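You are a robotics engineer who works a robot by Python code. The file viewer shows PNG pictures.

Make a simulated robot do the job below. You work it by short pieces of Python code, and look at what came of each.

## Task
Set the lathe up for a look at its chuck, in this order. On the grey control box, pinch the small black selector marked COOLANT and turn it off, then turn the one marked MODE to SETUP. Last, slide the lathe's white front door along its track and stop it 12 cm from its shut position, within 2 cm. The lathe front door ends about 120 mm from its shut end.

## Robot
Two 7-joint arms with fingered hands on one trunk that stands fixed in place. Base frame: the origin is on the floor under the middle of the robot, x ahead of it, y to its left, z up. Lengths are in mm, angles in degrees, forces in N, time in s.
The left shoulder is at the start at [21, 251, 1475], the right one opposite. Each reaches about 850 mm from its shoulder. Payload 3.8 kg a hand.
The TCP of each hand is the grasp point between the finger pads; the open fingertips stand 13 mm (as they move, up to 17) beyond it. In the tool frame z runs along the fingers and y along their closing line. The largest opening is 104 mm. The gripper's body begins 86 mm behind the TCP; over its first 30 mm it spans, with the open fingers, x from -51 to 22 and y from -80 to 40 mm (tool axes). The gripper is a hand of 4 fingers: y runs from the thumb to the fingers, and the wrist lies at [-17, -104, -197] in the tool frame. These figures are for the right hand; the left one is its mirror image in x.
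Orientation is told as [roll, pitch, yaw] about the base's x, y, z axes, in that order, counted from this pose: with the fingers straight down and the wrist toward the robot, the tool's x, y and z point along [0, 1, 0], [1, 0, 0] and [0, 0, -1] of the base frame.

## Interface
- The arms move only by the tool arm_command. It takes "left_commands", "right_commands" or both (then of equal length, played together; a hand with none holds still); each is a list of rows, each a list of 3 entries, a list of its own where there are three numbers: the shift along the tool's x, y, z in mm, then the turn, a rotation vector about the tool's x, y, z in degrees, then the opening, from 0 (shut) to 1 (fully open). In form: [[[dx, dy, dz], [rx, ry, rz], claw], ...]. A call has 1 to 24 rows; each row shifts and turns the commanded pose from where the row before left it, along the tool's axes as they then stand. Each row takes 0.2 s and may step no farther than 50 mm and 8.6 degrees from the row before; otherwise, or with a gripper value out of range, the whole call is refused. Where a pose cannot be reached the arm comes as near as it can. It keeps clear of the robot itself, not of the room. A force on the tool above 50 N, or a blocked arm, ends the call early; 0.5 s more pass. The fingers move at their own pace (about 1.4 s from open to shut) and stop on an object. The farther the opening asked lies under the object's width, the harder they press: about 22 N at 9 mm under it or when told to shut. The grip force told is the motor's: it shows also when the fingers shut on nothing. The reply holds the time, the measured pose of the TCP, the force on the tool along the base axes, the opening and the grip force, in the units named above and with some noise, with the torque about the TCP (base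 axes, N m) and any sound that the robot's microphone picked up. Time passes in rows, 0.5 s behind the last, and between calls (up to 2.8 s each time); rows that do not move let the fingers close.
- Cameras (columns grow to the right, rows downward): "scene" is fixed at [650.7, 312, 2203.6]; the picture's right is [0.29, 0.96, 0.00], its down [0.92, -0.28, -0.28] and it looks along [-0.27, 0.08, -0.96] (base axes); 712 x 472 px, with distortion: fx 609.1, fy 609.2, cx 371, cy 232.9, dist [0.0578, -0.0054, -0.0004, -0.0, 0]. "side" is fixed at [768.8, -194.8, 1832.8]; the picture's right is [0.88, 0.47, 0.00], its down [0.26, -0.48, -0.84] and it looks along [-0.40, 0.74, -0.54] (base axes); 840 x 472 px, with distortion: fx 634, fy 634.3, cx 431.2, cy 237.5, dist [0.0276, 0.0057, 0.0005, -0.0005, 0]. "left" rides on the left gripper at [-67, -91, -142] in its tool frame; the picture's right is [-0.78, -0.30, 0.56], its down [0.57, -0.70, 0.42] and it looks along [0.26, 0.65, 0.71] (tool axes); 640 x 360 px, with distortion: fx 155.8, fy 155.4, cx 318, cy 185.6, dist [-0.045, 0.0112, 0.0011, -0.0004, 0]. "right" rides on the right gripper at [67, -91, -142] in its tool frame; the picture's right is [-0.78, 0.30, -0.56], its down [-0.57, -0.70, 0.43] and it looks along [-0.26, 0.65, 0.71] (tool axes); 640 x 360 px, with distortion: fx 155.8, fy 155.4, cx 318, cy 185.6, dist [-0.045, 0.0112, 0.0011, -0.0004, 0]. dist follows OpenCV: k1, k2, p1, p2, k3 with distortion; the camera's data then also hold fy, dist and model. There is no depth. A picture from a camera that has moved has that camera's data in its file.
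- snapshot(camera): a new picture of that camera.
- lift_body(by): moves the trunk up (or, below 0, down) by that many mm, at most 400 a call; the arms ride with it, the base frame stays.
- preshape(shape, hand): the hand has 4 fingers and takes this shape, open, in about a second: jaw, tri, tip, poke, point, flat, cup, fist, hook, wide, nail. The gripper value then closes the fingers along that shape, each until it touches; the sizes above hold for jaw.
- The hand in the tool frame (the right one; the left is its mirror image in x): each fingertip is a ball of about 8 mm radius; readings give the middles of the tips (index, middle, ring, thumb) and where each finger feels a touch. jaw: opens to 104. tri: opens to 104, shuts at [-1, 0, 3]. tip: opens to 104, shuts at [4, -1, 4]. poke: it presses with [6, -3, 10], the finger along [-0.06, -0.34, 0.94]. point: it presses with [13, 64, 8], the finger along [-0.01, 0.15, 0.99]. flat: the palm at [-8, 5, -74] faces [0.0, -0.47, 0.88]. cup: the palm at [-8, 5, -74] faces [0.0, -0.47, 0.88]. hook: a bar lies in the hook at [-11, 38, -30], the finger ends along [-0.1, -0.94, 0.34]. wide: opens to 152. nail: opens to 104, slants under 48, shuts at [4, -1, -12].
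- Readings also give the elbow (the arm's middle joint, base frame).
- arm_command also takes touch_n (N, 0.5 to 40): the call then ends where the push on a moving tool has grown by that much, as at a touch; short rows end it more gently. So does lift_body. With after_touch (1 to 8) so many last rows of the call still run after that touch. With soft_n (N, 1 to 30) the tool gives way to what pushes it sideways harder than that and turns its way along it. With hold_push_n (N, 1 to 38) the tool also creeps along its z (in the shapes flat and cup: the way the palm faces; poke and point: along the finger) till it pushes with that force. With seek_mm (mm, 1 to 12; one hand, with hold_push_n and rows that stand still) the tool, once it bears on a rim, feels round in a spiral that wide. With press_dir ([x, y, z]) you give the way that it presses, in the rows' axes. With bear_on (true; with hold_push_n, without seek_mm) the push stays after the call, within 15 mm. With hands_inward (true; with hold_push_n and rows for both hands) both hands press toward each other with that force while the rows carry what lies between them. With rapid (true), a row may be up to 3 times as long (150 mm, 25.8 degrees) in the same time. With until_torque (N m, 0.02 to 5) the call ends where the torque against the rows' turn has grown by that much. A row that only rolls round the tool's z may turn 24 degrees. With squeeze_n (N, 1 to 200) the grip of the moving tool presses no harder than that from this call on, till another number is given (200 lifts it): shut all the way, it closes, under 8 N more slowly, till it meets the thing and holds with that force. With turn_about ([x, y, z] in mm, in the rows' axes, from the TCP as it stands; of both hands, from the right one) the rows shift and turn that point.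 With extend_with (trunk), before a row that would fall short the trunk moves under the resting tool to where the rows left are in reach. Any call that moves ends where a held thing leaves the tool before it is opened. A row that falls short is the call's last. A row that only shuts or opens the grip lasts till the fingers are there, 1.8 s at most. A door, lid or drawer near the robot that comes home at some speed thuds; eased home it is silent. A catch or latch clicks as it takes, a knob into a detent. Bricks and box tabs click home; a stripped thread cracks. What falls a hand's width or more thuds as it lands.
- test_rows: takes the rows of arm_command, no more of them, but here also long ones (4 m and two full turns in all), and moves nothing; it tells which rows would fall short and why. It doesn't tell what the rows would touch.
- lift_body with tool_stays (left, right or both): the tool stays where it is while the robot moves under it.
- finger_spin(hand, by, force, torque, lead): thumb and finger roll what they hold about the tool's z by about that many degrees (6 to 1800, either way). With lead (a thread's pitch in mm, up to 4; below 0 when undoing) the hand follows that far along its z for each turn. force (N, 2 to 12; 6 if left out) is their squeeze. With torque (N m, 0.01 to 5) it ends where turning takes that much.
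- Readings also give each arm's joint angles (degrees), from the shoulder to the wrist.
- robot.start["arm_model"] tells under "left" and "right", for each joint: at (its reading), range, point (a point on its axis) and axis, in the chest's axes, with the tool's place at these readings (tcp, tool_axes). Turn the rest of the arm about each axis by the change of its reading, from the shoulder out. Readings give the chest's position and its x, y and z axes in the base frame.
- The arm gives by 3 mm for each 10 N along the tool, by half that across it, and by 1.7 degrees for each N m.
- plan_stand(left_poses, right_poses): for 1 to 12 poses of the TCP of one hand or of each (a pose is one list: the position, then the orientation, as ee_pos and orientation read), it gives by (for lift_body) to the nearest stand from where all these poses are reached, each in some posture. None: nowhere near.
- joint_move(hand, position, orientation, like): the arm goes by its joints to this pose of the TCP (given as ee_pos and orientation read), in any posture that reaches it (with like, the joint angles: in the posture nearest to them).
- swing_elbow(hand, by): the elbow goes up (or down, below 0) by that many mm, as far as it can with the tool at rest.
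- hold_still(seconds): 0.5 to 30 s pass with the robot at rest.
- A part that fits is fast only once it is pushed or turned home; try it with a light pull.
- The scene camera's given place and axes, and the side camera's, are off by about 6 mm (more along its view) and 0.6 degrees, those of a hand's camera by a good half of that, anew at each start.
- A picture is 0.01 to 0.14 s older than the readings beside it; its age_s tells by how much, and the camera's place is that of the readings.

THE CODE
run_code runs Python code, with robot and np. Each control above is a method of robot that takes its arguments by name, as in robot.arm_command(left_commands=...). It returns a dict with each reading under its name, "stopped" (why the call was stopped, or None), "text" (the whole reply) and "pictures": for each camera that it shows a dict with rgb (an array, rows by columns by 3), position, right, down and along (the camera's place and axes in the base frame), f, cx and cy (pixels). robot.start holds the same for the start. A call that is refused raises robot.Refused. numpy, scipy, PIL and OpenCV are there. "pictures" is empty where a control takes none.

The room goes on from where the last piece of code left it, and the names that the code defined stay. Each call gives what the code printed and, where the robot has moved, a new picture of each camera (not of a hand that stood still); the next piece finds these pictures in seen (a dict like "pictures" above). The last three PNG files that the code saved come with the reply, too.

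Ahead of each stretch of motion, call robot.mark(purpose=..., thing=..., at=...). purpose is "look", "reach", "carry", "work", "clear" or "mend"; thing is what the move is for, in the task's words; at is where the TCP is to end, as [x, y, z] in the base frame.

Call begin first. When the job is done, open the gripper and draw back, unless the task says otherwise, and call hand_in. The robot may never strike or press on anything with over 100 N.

Request:
begin()

```text
The code runs in /workdir/runs/start0.
time: 0.0
left_ee_pos: [351.7, 372.4, 1462.4]
left_orientation: [-0.1, 0.1, 0.1]
left_ft_force: [-0.5, 0.1, -1.0]
left_wrist_torque: [0.02, 0.03, 0.0]
left_width: 103.8
left_gripper_force: 0.1
left_shape: jaw
left_fingertips: [[-12.1, 59.0, 2.9], [10.9, 59.8, 4.9], [35.3, 59.7, -0.1], [-0.2, -60.1, 1.5]]
left_joint angles: [14.3, 101.4, 20.4, 128.9, 96.3, -81.2, 42.7]
left_elbow: [29.9, 563.5, 1554.9]
right_ee_pos: [466.3, 49.2, 1436.3]
right_orientation: [-0.1, 0.1, 0.0]
right_ft_force: [-0.3, -0.2, 0.2]
right_wrist_torque: [-0.02, -0.03, 0.01]
right_width: 103.6
right_gripper_force: 0.0
right_shape: jaw
right_fingertips: [[12.5, 58.6, 2.9], [-10.6, 59.8, 3.8], [-35.3, 58.8, -0.4], [-0.1, -60.1, 0.7]]
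right_joint angles: [112.5, 7.8, -86.7, 93.9, -104.5, 92.2, -94.5]
right_elbow: [320.3, -267.4, 1598.3]
trunk travel left (down, up): [-625.0, 131.0]
chest position: [4.4, 1.2, 1474.7]
chest axes: [[1.0, 0.0, -0.0059], [0.0, 1.0, -0.0015], [0.0059, 0.0015, 1.0]]
at 0 s; pictures: scene, right, left, side
```

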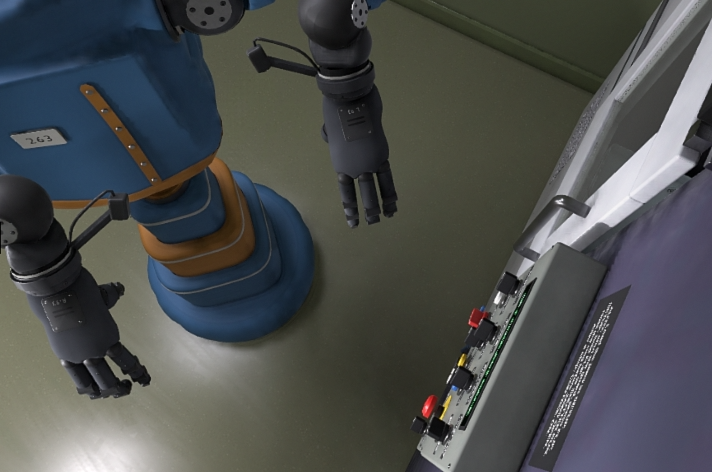

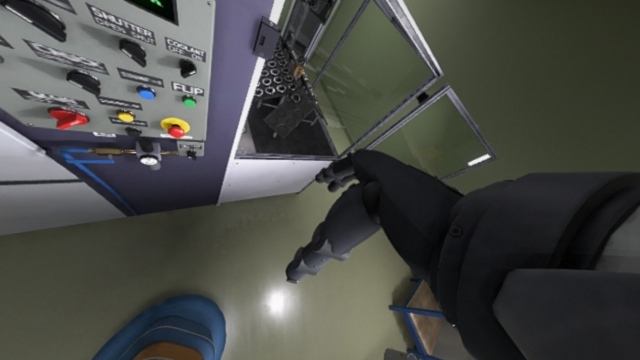

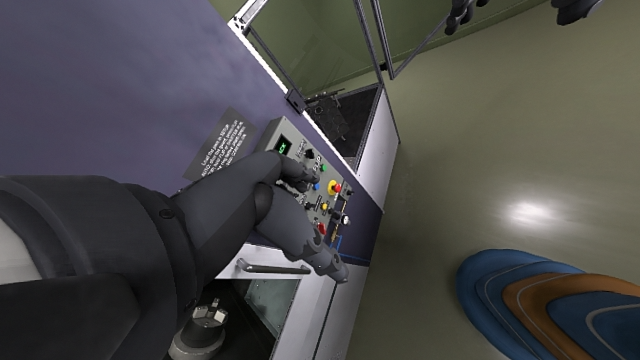

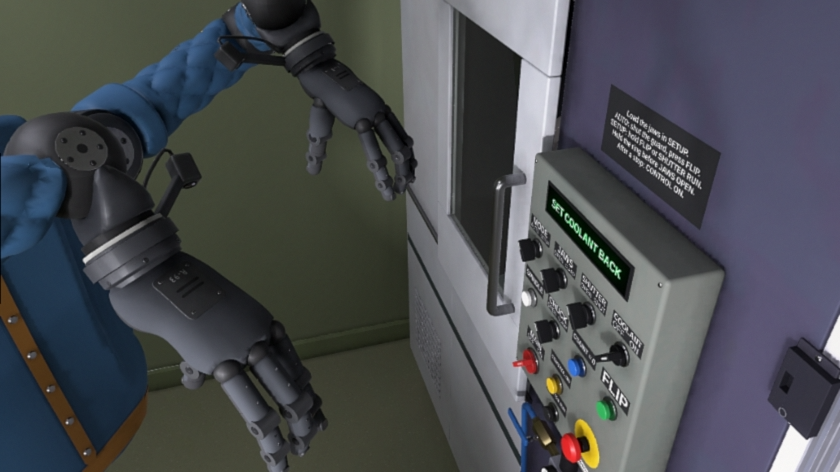

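```python
import numpy as np, cv2
from PIL import Image
S=robot.start
print(S.keys())
P0=S['pictures']
for k,v in P0.items():
    print(k,{a:(b if a!='rgb' else b.shape) for a,b in v.items()})
    Image.fromarray(v['rgb']).save(f'start_{k}.png')
def crop(img,x0,y0,x1,y1,s,name):
    c=img[y0:y1,x0:x1]
    c=cv2.resize(c,None,fx=s,fy=s,interpolation=cv2.INTER_CUBIC)
    Image.fromarray(c).save(name)
crop(P0['side']['rgb'],470,140,730,472,4,'a.png')
crop(P0['right']['rgb'],0,0,260,200,5,'b.png')
crop(P0['scene']['rgb'],390,170,640,472,4,'c.png')
print(S['arm_model'])
```

```text
dict_keys(['stopped', 'text', 'time', 'left_ee_pos', 'left_orientation', 'left_ft_force', 'left_wrist_torque', 'left_width', 'left_gripper_force', 'left_shape', 'left_fingertips', 'left_joint angles', 'left_elbow', 'right_ee_pos', 'right_orientation', 'right_ft_force', 'right_wrist_torque', 'right_width', 'right_gripper_force', 'right_shape', 'right_fingertips', 'right_joint angles', 'right_elbow', 'trunk travel left (down, up)', 'chest position', 'chest axes', 'pictures', 'arm_model'])
scene {'position': array([ 650.7,  312. , 2203.6]), 'right': array([0.29 , 0.957, 0.   ]), 'down': array([ 0.9187, -0.2784, -0.2802]), 'along': array([-0.2681,  0.0812, -0.96  ]), 'f': 609.1, 'cx': 371.0, 'cy': 232.9, 'fy': 609.2, 'dist': array([ 0.0578, -0.0054, -0.0004, -0.    ,  0.    ]), 'model': 'radial', 'age_s': 0.052, 'rgb': (472, 712, 3)}
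right {'position': array([ 376.7,  115.3, 1578.7]), 'right': array([ 0.2964, -0.7752,  0.5579]), 'down': array([-0.7014, -0.5732, -0.4238]), 'along': array([ 0.6483, -0.2657, -0.7136]), 'f': 155.8, 'cx': 318.0, 'cy': 185.6, 'fy': 155.4, 'dist': array([-0.045 ,  0.0112,  0.0011, -0.0004,  0.    ]), 'model': 'radial', 'age_s': 0.036, 'rgb': (360, 640, 3)}
left {'position': array([ 260.7,  305.4, 1605.3]), 'right': array([-0.2968, -0.7766, -0.5558]), 'down': array([-0.7022,  0.5719, -0.424 ]), 'along': array([ 0.6471,  0.2645, -0.7151]), 'f': 155.8, 'cx': 318.0, 'cy': 185.6, 'fy': 155.4, 'dist': array([-0.045 ,  0.0112,  0.0011, -0.0004,  0.    ]), 'model': 'radial', 'age_s': 0.032, 'rgb': (360, 640, 3)}
side {'position': array([ 768.8, -194.8, 1832.8]), 'right': array([0.8818, 0.4716, 0.    ]), 'down': array([ 0.2563, -0.4794, -0.8393]), 'along': array([-0.3958,  0.7402, -0.5436]), 'f': 634.0, 'cx': 431.2, 'cy': 237.5, 'fy': 634.3, 'dist': array([ 0.0276,  0.0057,  0.0005, -0.0005,  0.    ]), 'model': 'radial', 'age_s': 0.039, 'rgb': (472, 840, 3)}
{'left': {'at': [14.34, 101.39, 20.37, 128.94, 96.32, -81.16, 42.71], 'range': [[-66.0, 170.0], [-23.0, 147.0], [-147.0, 147.0], [2.0, 144.0], [-164.0, 164.0], [-115.0, 115.0], [-172.0, 172.0]], 'point': [[16.7, 179.5, 1.1], [16.7, 248.5, 1.2], [12.0, 343.3, 19.8], [25.1, 562.4, 80.0], [103.2, 519.8, 125.2], [238.9, 384.2, 189.6], [272.3, 384.3, 145.9]], 'axis': [[0.0, -1.0, -0.0015], [0.9683, -0.0004, 0.2499], [0.0494, -0.98, -0.1927], [0.5666, 0.1863, -0.8026], [-0.6708, 0.67, -0.318], [-0.538, -0.7347, -0.4133], [-0.6076, -0.0019, 0.7943]], 'slides': [False, False, False, False, False, False, False], 'tcp': [344.8, 367.8, -6.3], 'tool_axes': [[-0.001, 1.0, 0.0016], [1.0, 0.001, 0.0072], [0.0072, 0.0016, -1.0]]}, 'right': {'at':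 [112.54, 7.75, -86.74, 93.95, -104.5, 92.15, -94.48], 'range': [[-66.0, 170.0], [-23.0, 147.0], [-147.0, 147.0], [2.0, 144.0], [-164.0, 164.0], [-115.0, 115.0], [-172.0, 172.0]], 'point': [[16.7, -183.8, 0.6], [16.7, -252.8, 0.5], [105.2, -265.9, 37.4], [314.5, -267.2, 126.6], [345.5, -174.3, 145.6], [353.4, 27.2, 161.7], [386.8, 27.3, 118.0]], 'axis': [[0.0, -1.0, -0.0015], [0.3853, 0.0014, -0.9228], [0.9144, -0.1354, 0.3816], [-0.3918, -0.0577, 0.9183], [0.0392, 0.9961, 0.0793], [-0.7918, 0.0793, -0.6055], [0.6076, 0.0016, -0.7943]], 'slides': [False, False, False, False, False, False, False], 'tcp': [459.3, 44.4, -34.1], 'tool_axes': [[0.0, 1.0, 0.0019], [1.0, 0.0, 0.0072], [0.0072, 0.0019, -1.0]]}}
at 0 s; pictures: a.png, b.png, c.png
```

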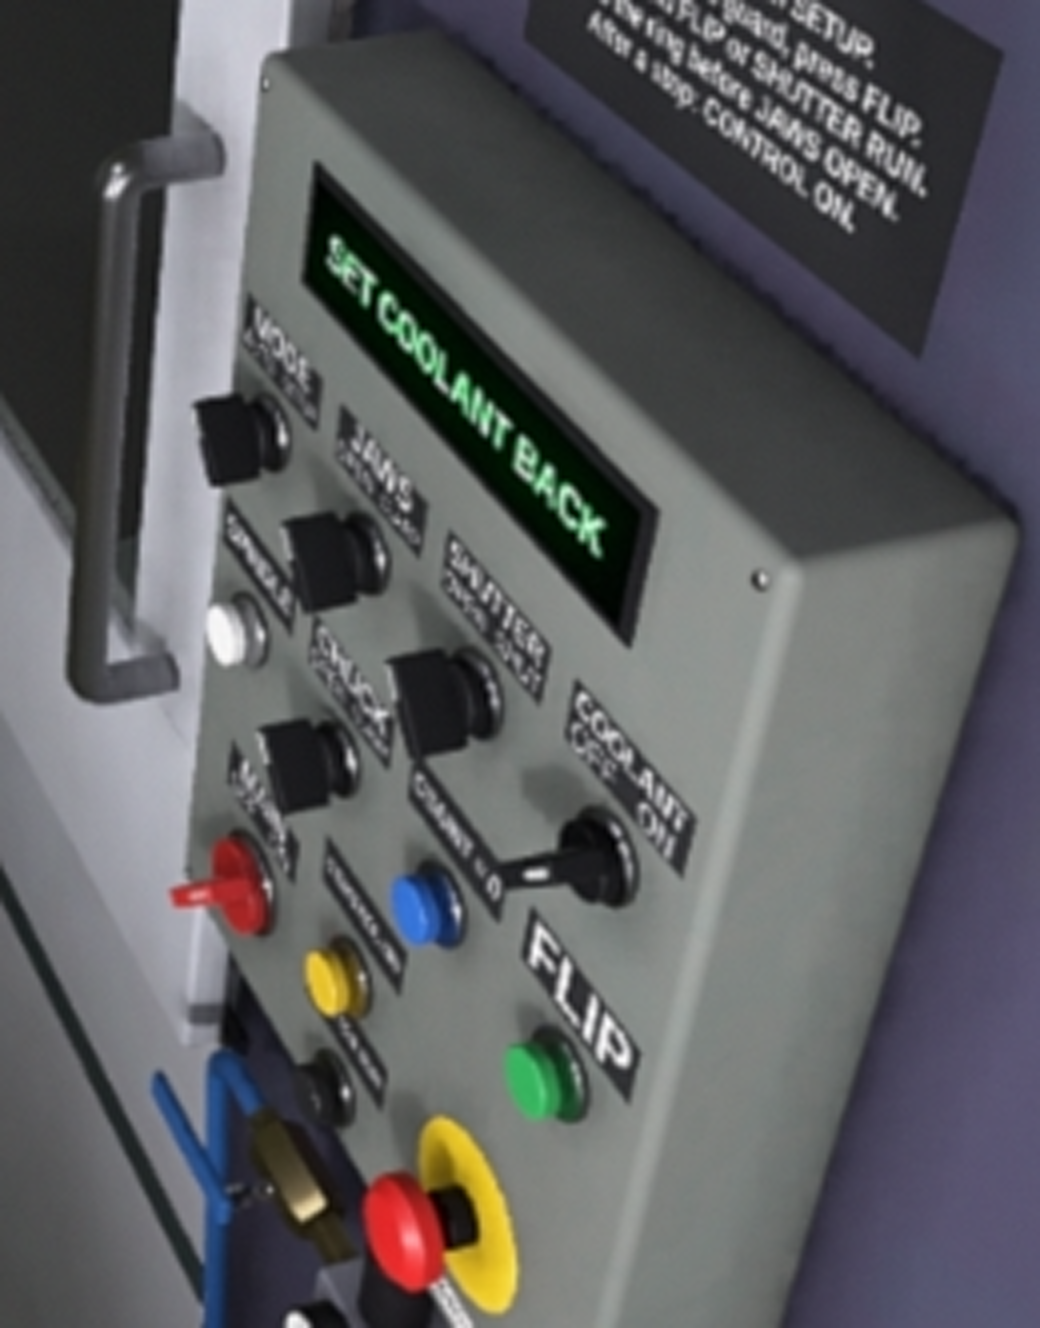

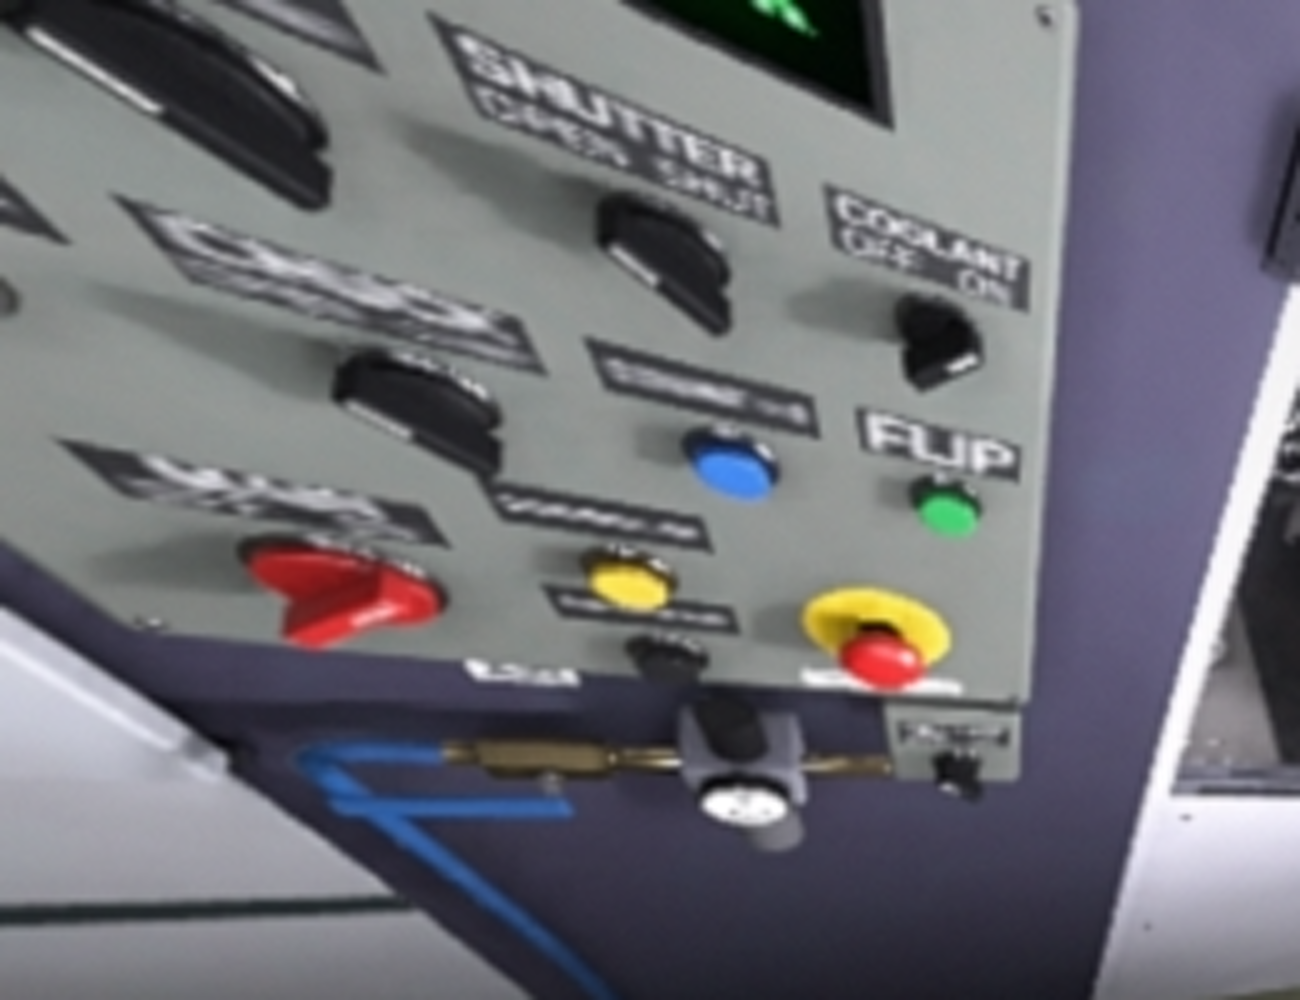

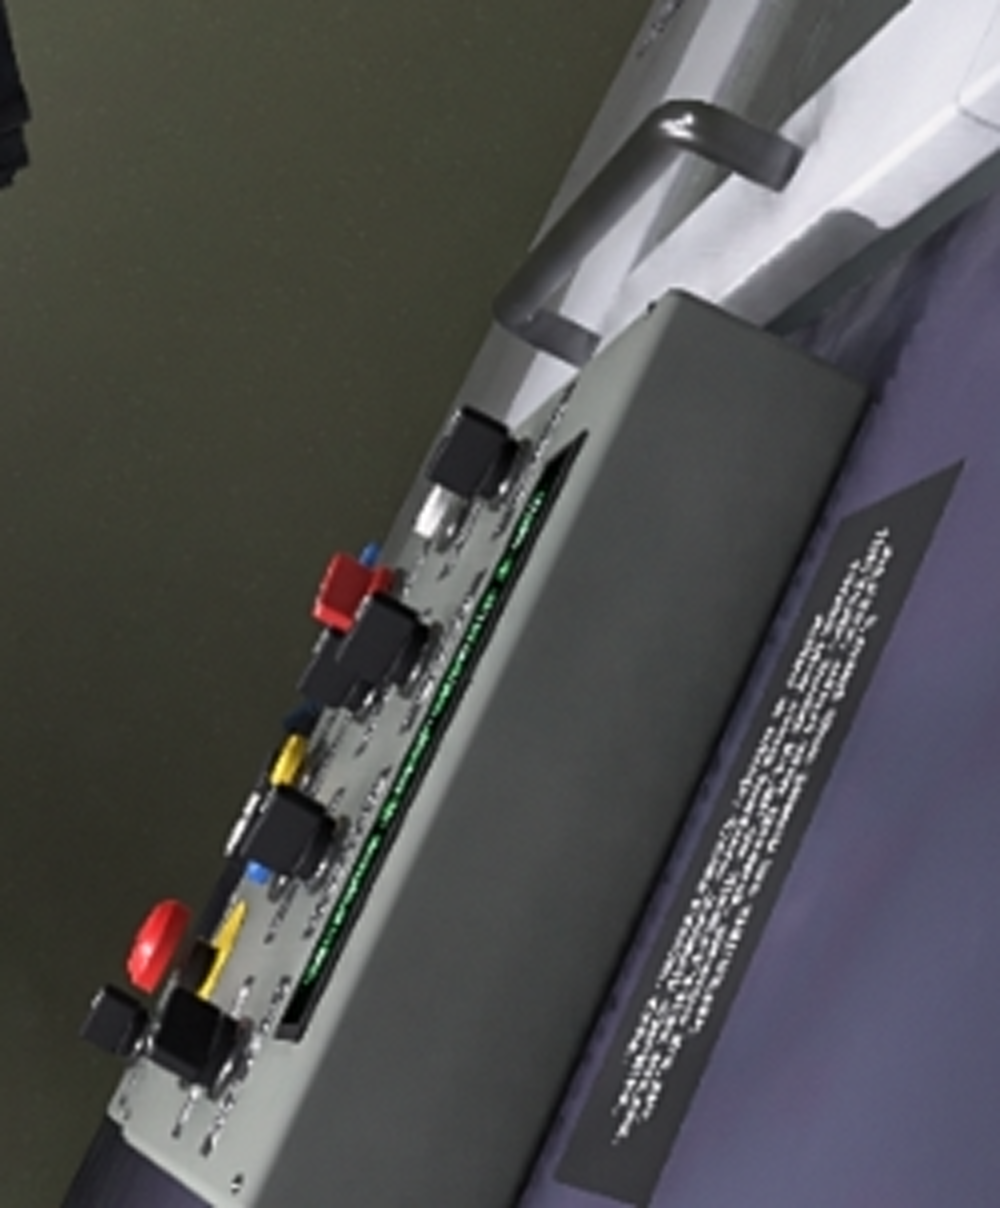

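```python
from scipy.spatial.transform import Rotation as Rot
def Kd(c):
    return np.array([[c['f'],0,c['cx']],[0,c.get('fy',c['f']),c['cy']],[0,0,1.]]), np.array(c.get('dist',np.zeros(5)),float)
def Rc(c): return np.array([c['right'],c['down'],c['along']])
def ray(c,uv):
    K,d=Kd(c)
    p=cv2.undistortPointsIter(np.array([[uv]],float),K,d,None,None,(cv2.TERM_CRITERIA_COUNT|cv2.TERM_CRITERIA_EPS,200,1e-10))[0,0]
    v=Rc(c).T@np.array([p[0],p[1],1.]); return np.array(c['position'],float),v/np.linalg.norm(v)
def proj(c,P):
    K,d=Kd(c); P=np.atleast_2d(np.array(P,float))
    q=(P-c['position'])@Rc(c).T
    return cv2.projectPoints(q,np.zeros(3),np.zeros(3),K,d)[0][:,0]
def tri(obs):
    A=np.zeros((3,3));b=np.zeros(3)
    rs=[ray(c,uv) for c,uv in obs]
    for o,v in rs:
        M=np.eye(3)-np.outer(v,v);A+=M;b+=M@o
    P=np.linalg.solve(A,b)
    return P,[round(float(np.linalg.norm(np.cross(P-o,v))),1) for o,v in rs]
def u(x0,y0,s,x,y): return (x0+(x+.5)/s-.5,y0+(y+.5)/s-.5)
sd=lambda x,y:(P0['side'],u(470,140,4,x,y))
rt=lambda x,y:(P0['right'],u(0,0,5,x,y))
sc=lambda x,y:(P0['scene'],u(390,170,4,x,y))
pts={
'screwTR':[sd(761,578),rt(1045,15),sc(237,1183)],
'screwTL':[sd(266,84),sc(652,307)],
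'estop':[sd(398,1233),rt(882,660),sc(150,942)],
'yellow':[sd(325,982),rt(630,585),sc(285,760)],
'blue':[sd(412,910),rt(733,472)],
'green':[sd(530,1080),rt(949,513)],
'white':[sd(224,634),sc(428,510)],
'disp TR':[sd(657,510),sc(297,1040)],
'disp TL':[sd(316,163),sc(587,432)],
'disp BR':[sd(632,647),rt(890,127)],
'handle top corner':[sd(122,175),sc(682,122)],
'handle bot corner':[sd(90,685),sc(515,310)],
'handle top foot':[sd(215,145),sc(792,168)],
'cool mark':[sd(537,874),rt(962,364)],
'label TL':[sd(525,38),sc(845,520)],
'label BR':[sd(922,357),sc(558,1178)],
}
for k,o in pts.items():
    P,e=tri(o);print(k,P.round(1),e)
imgs={}
for cam in ['side','left','right','scene']:
    r=robot.snapshot(camera=cam)
    print(cam,r.keys() if cam=='side' else '')
crop(P0['left']['rgb'],160,80,400,360,4,'a.png')
```

```text
screwTR [ 730.5  387.9 1422.3] [6.5, 6.4, 7.1]
screwTL [ 518.4  597.2 1433.6] [3.4, 3.4]
estop [ 661.7  414.2 1095. ] [4.6, 7.5, 9.0]
yellow [ 605.8  491.4 1118.5] [5.9, 7.6, 8.7]
blue [ 637.8  464.3 1196.6] [4.4, 4.4]
green [ 694.4  407.7 1196.8] [4.6, 4.6]
white [ 535.9  558.6 1218.8] [3.5, 3.5]
disp TR [ 700.   412.8 1425.7] [3.0, 3.0]
disp TL [ 549.7  564.8 1424.8] [3.8, 3.8]
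disp BR [ 696.3  426.1 1361.8] [4.6, 4.6]
handle top corner [ 439.9  666.9 1344.5] [4.0, 4.0]
handle bot corner [ 440.9  666.9 1077.5] [4.0, 4.0]
handle top foot [ 469.4  694.8 1352.6] [4.6, 4.6]
cool mark [ 686.7  391.9 1296.2] [4.7, 4.7]
label TL [ 602.2  617.6 1461.6] [3.9, 3.9]
label BR [ 753.   466.4 1461.5] [3.0, 3.0]
side dict_keys(['stopped', 'text', 'taken', 'pictures'])
left 
right 
scene
at 0 s; pictures: a.png
```

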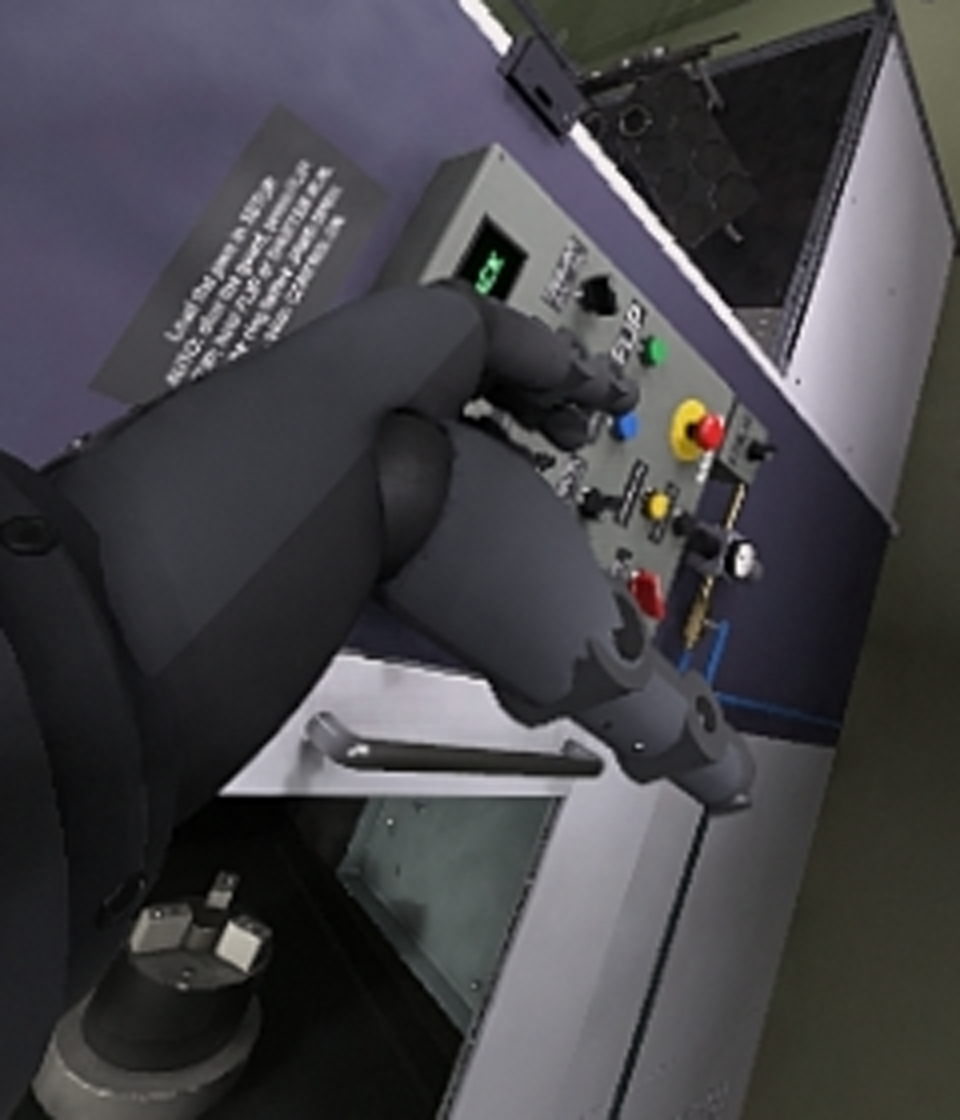

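```python
def avg(cam,n=8):
    L=[robot.snapshot(camera=cam)['pictures'][cam] for i in range(n)]
    c=dict(L[-1]); c['rgb']=np.mean([l['rgb'].astype(float) for l in L],0).round().astype(np.uint8)
    c['sd']=float(np.std([l['rgb'].astype(float) for l in L],0).mean())
    return c
A0={k:avg(k,6) for k in ['side','scene','left','right']}
print({k:v['sd'] for k,v in A0.items()})
U=np.array([1,-1,0])/2**.5; N=np.array([1,1,0])/2**.5; Z=np.array([0,0,1.])
def W(a,n,z): return a*U+n*N+z*Z
def L(P): P=np.array(P,float); return np.array([P@U,P@N,P[2]])
for k,o in pts.items():
    P,e=tri(o);print(k,L(P).round(1),e)
def rect(c,n,a0,a1,z0,z1,s=3,gain=1):
    aa,zz=np.meshgrid(np.arange(a0,a1,1/s),np.arange(z1,z0,-1/s))
    P=aa[...,None]*U+n*N+zz[...,None]*Z
    uv=proj(c,P.reshape(-1,3)).reshape(aa.shape+(2,)).astype(np.float32)
    im=cv2.remap(c['rgb'],uv[...,0],uv[...,1],cv2.INTER_CUBIC)
    return np.clip(im*float(gain),0,255).astype(np.uint8)
Image.fromarray(rect(A0['side'],790,-80,270,1040,1450)).save('a.png')
Image.fromarray(rect(A0['right'],790,-80,270,1040,1450)).save('b.png')
crop(A0['side']['rgb'],505,200,600,310,10,'c.png')
```

```text
{'side': 0.6632035471229081, 'scene': 0.6628380596859874, 'left': 4.890600115101446, 'right': 2.9869491015373564}
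screwTR [ 242.3  790.8 1422.3] [6.5, 6.4, 7.1]
screwTL [ -55.7  788.9 1433.6] [3.4, 3.4]
estop [ 175.   760.8 1095. ] [4.6, 7.5, 9.0]
yellow [  80.9  775.8 1118.5] [5.9, 7.6, 8.7]
blue [ 122.6  779.3 1196.6] [4.4, 4.4]
green [ 202.7  779.2 1196.8] [4.6, 4.6]
white [ -16.1  774.  1218.8] [3.5, 3.5]
disp TR [ 203.   786.8 1425.7] [3.0, 3.0]
disp TL [ -10.7  788.1 1424.8] [3.8, 3.8]
disp BR [ 191.1  793.6 1361.8] [4.6, 4.6]
handle top corner [-160.5  782.6 1344.5] [4.0, 4.0]
handle bot corner [-159.8  783.3 1077.5] [4.0, 4.0]
handle top foot [-159.4  823.2 1352.6] [4.6, 4.6]
cool mark [ 208.5  762.7 1296.2] [4.7, 4.7]
label TL [ -10.9  862.5 1461.6] [3.9, 3.9]
label BR [ 202.6  862.3 1461.5] [3.0, 3.0]
at 0 s; pictures: a.png, b.png, c.png
```

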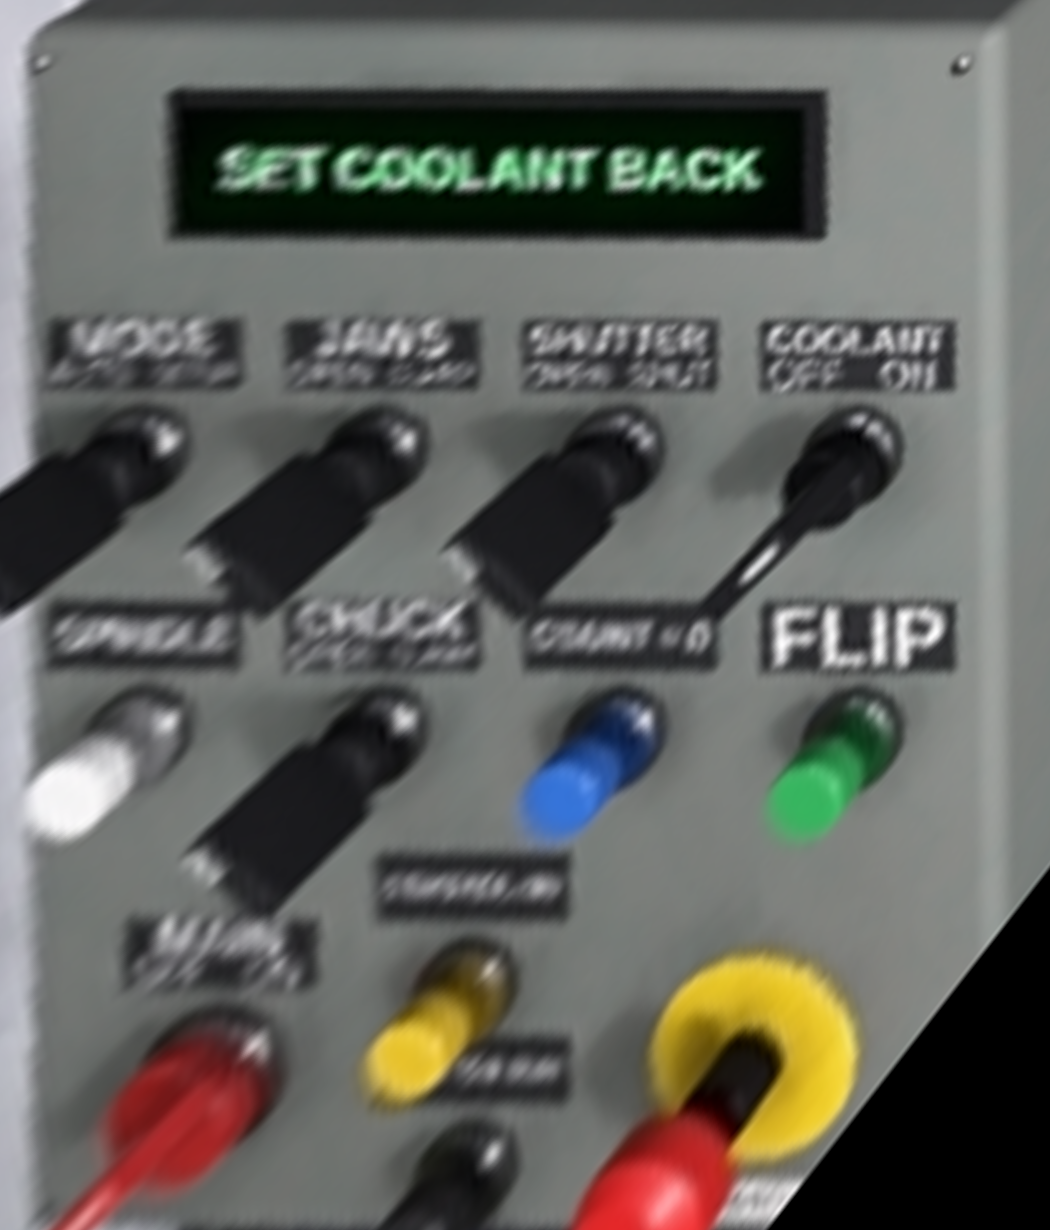

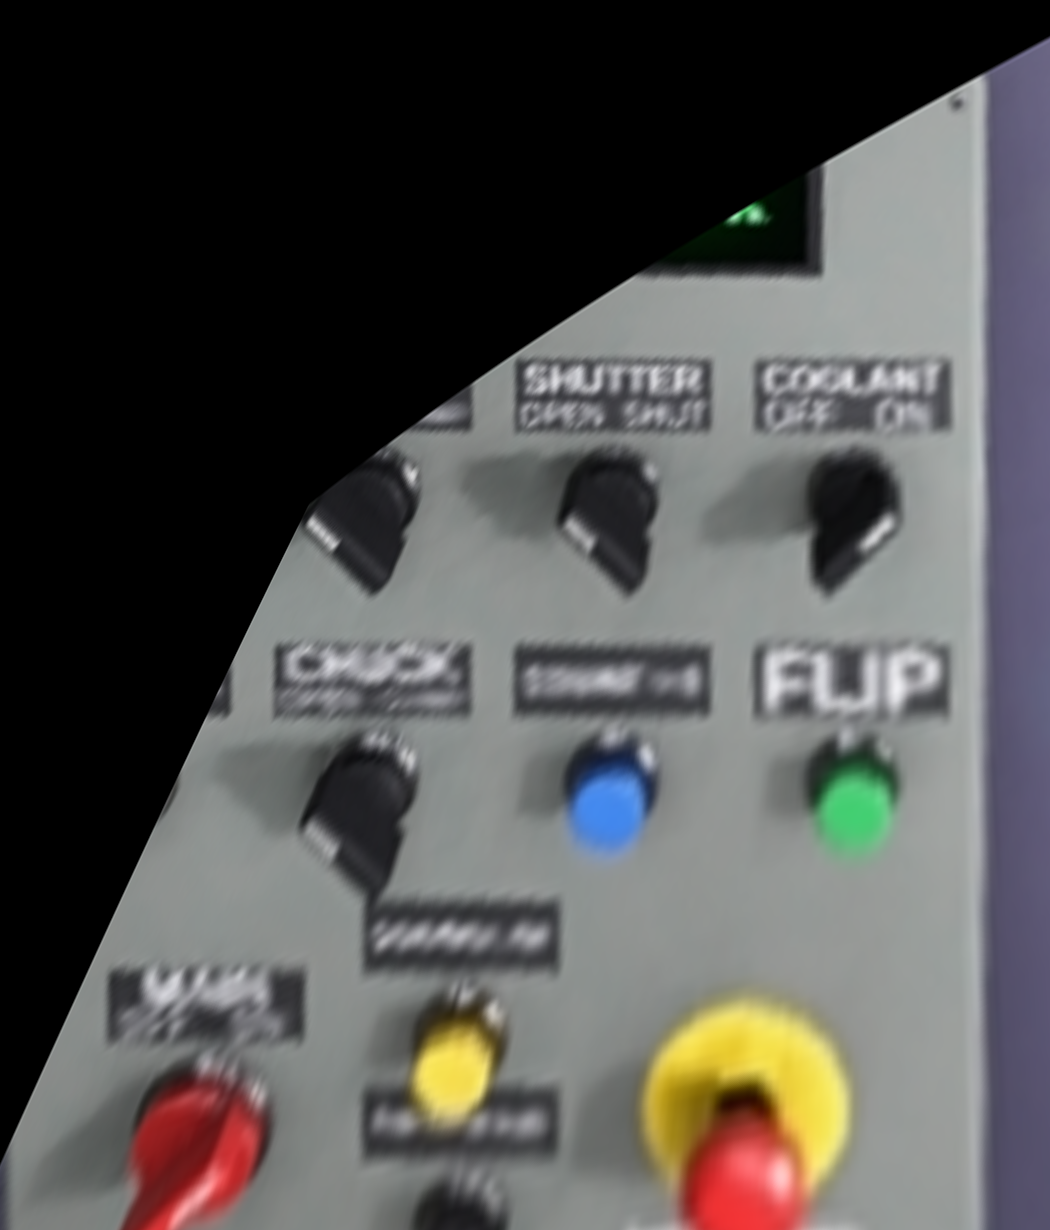

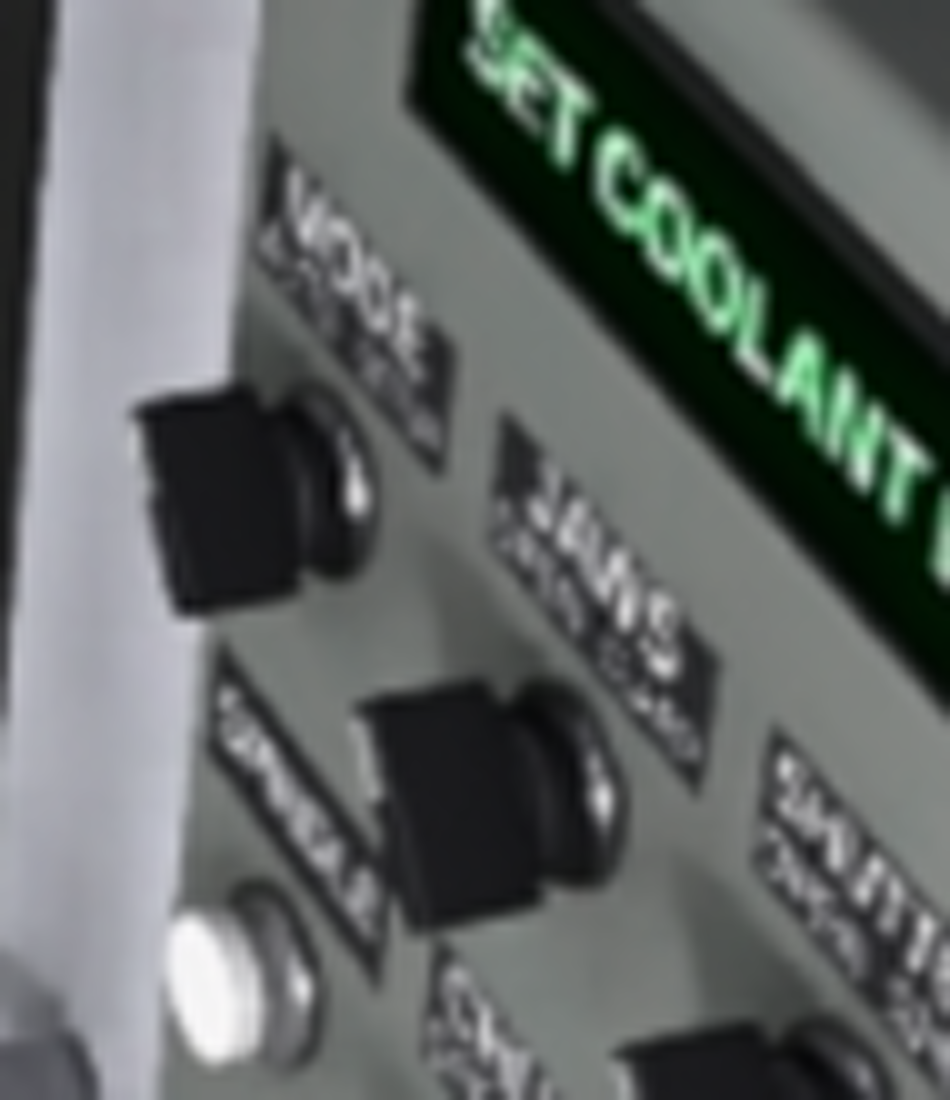

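```python
A0['left']=avg('left',20); A0['right']=avg('right',16)
Image.fromarray(rect(A0['left'],790,-80,270,1040,1450,gain=1.3)).save('a.png')
def mark_img(c,Ps,x0,y0,x1,y1,s,name,gain=1,gamma=1):
    im=cv2.resize(c['rgb'][y0:y1,x0:x1],None,fx=s,fy=s,interpolation=cv2.INTER_CUBIC)
    im=np.clip(255*(im/255.)**gamma*gain,0,255).astype(np.uint8).copy()
    if len(Ps):
        for p in proj(c,Ps):
            q=((p-[x0,y0]+.5)*s-.5)
            if np.all(np.abs(q)<1e4): cv2.circle(im,(int(round(q[0])),int(round(q[1]))),3,(255,0,0),-1)
    Image.fromarray(im).save(name); return im
R0=np.array([[0,1,0],[1,0,0],[0,0,-1.]]).T
def ori2R(o): return Rot.from_euler('xyz',o,degrees=True).as_matrix()@R0
def R2ori(R): return Rot.from_matrix(R@R0.T).as_euler('xyz',degrees=True)
def tips(r,h): return np.array(r[h+'_ee_pos'])+np.array(r[h+'_fingertips'])@ori2R(r[h+'_orientation']).T
T=np.vstack([tips(S,'left'),tips(S,'right')])
i1=mark_img(A0['side'],T,280,90,440,230,5,'x.png',gamma=.6)
i2=mark_img(A0['side'],T,170,332,330,472,5,'x.png',gamma=.6)
Image.fromarray(np.hstack([i1,i2])).save('b.png')
i1=mark_img(A0['scene'],T,290,100,430,240,5,'x.png',gamma=.6)
i2=mark_img(A0['scene'],T,40,270,180,410,5,'x.png',gamma=.6)
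Image.fromarray(np.hstack([i1,i2])).save('c.png')
```

```text
at 0 s; pictures: b.png, x.png, c.png
```

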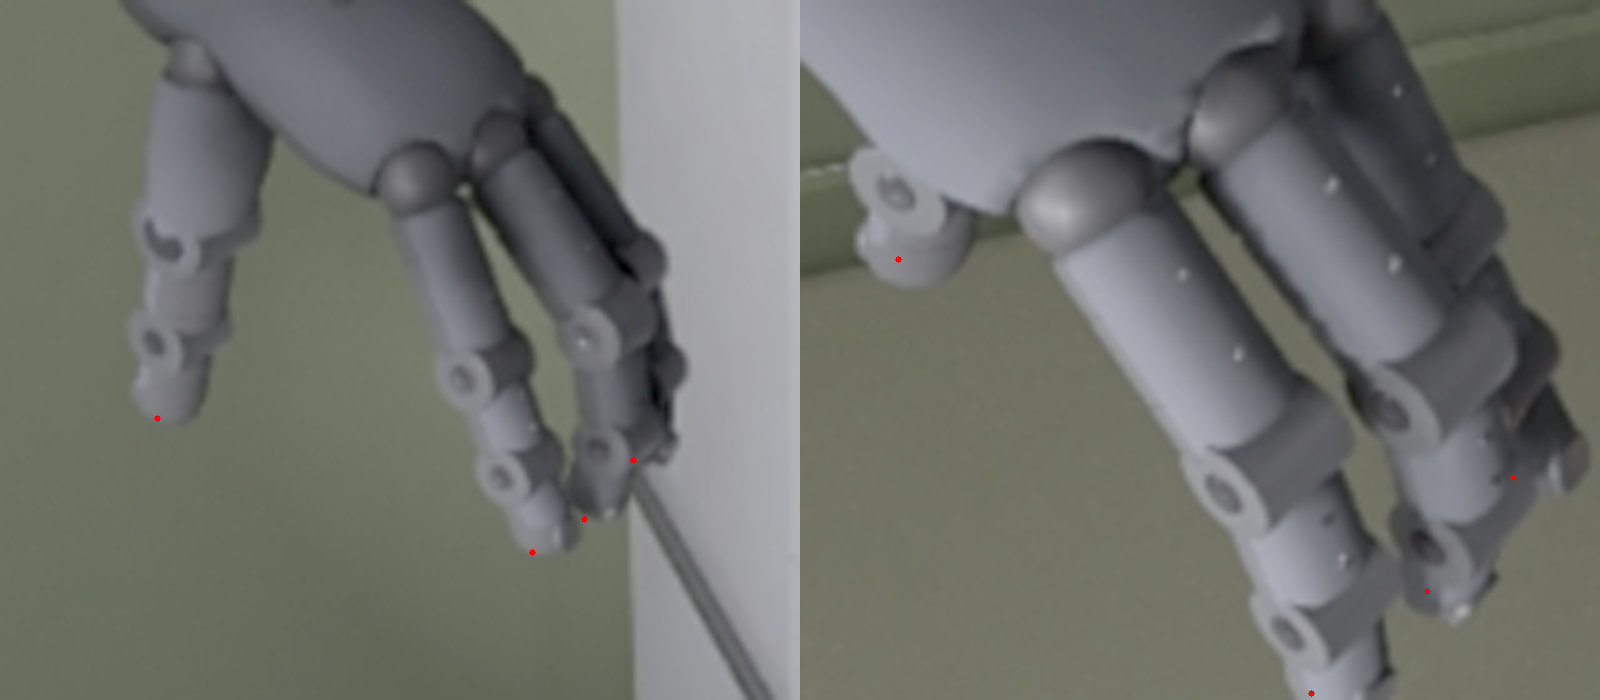

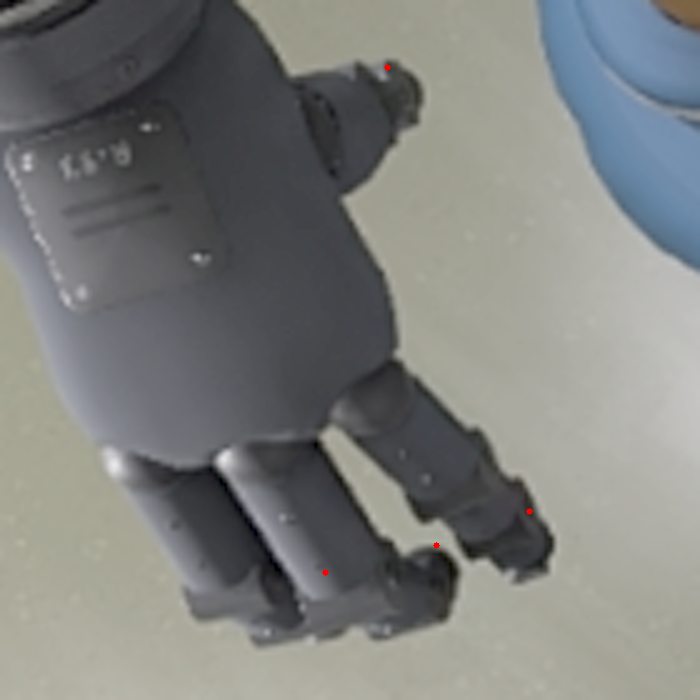

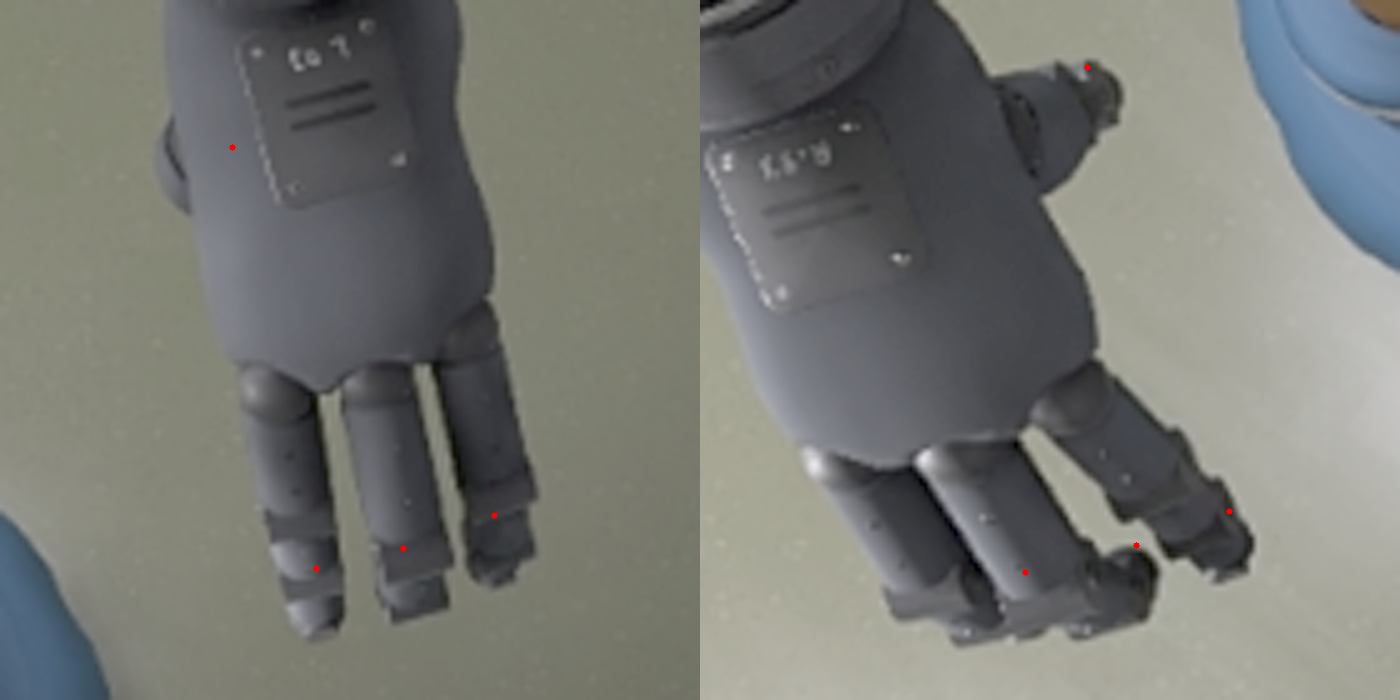

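View /workdir/runs/start0/a.png

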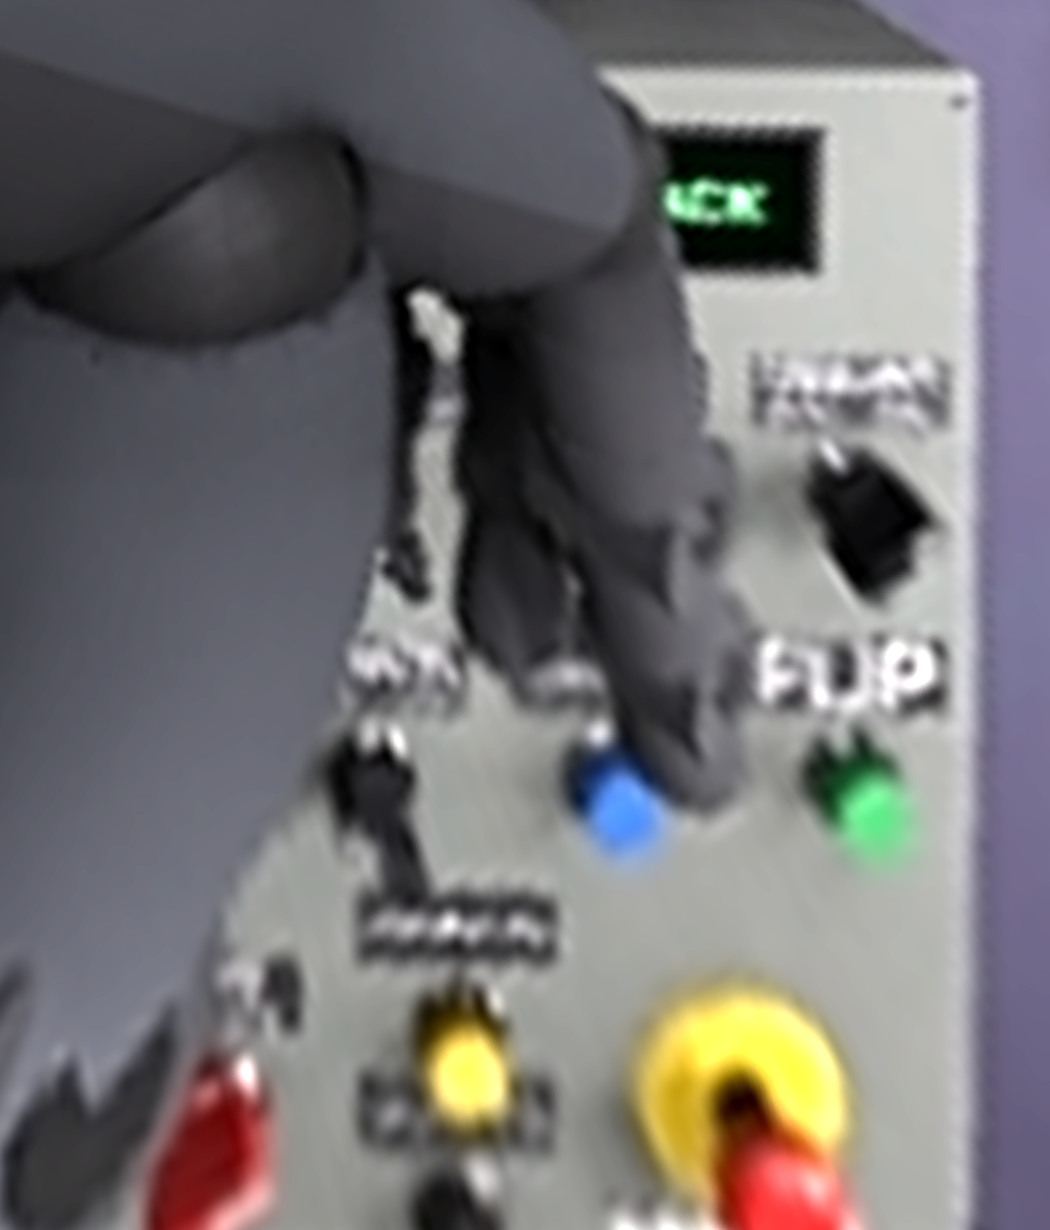

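```python
i1=mark_img(A0['right'],T,270,140,430,300,5,'x.png',gamma=.5)
i2=mark_img(A0['left'],T,230,140,390,300,5,'x.png',gamma=.5)
Image.fromarray(np.hstack([i1,i2])).save('b.png')
mark_img(A0['side'],[],390,0,640,420,3,'c.png',gamma=.9);
```

```text
at 0 s; pictures: x.png, b.png, c.png
```

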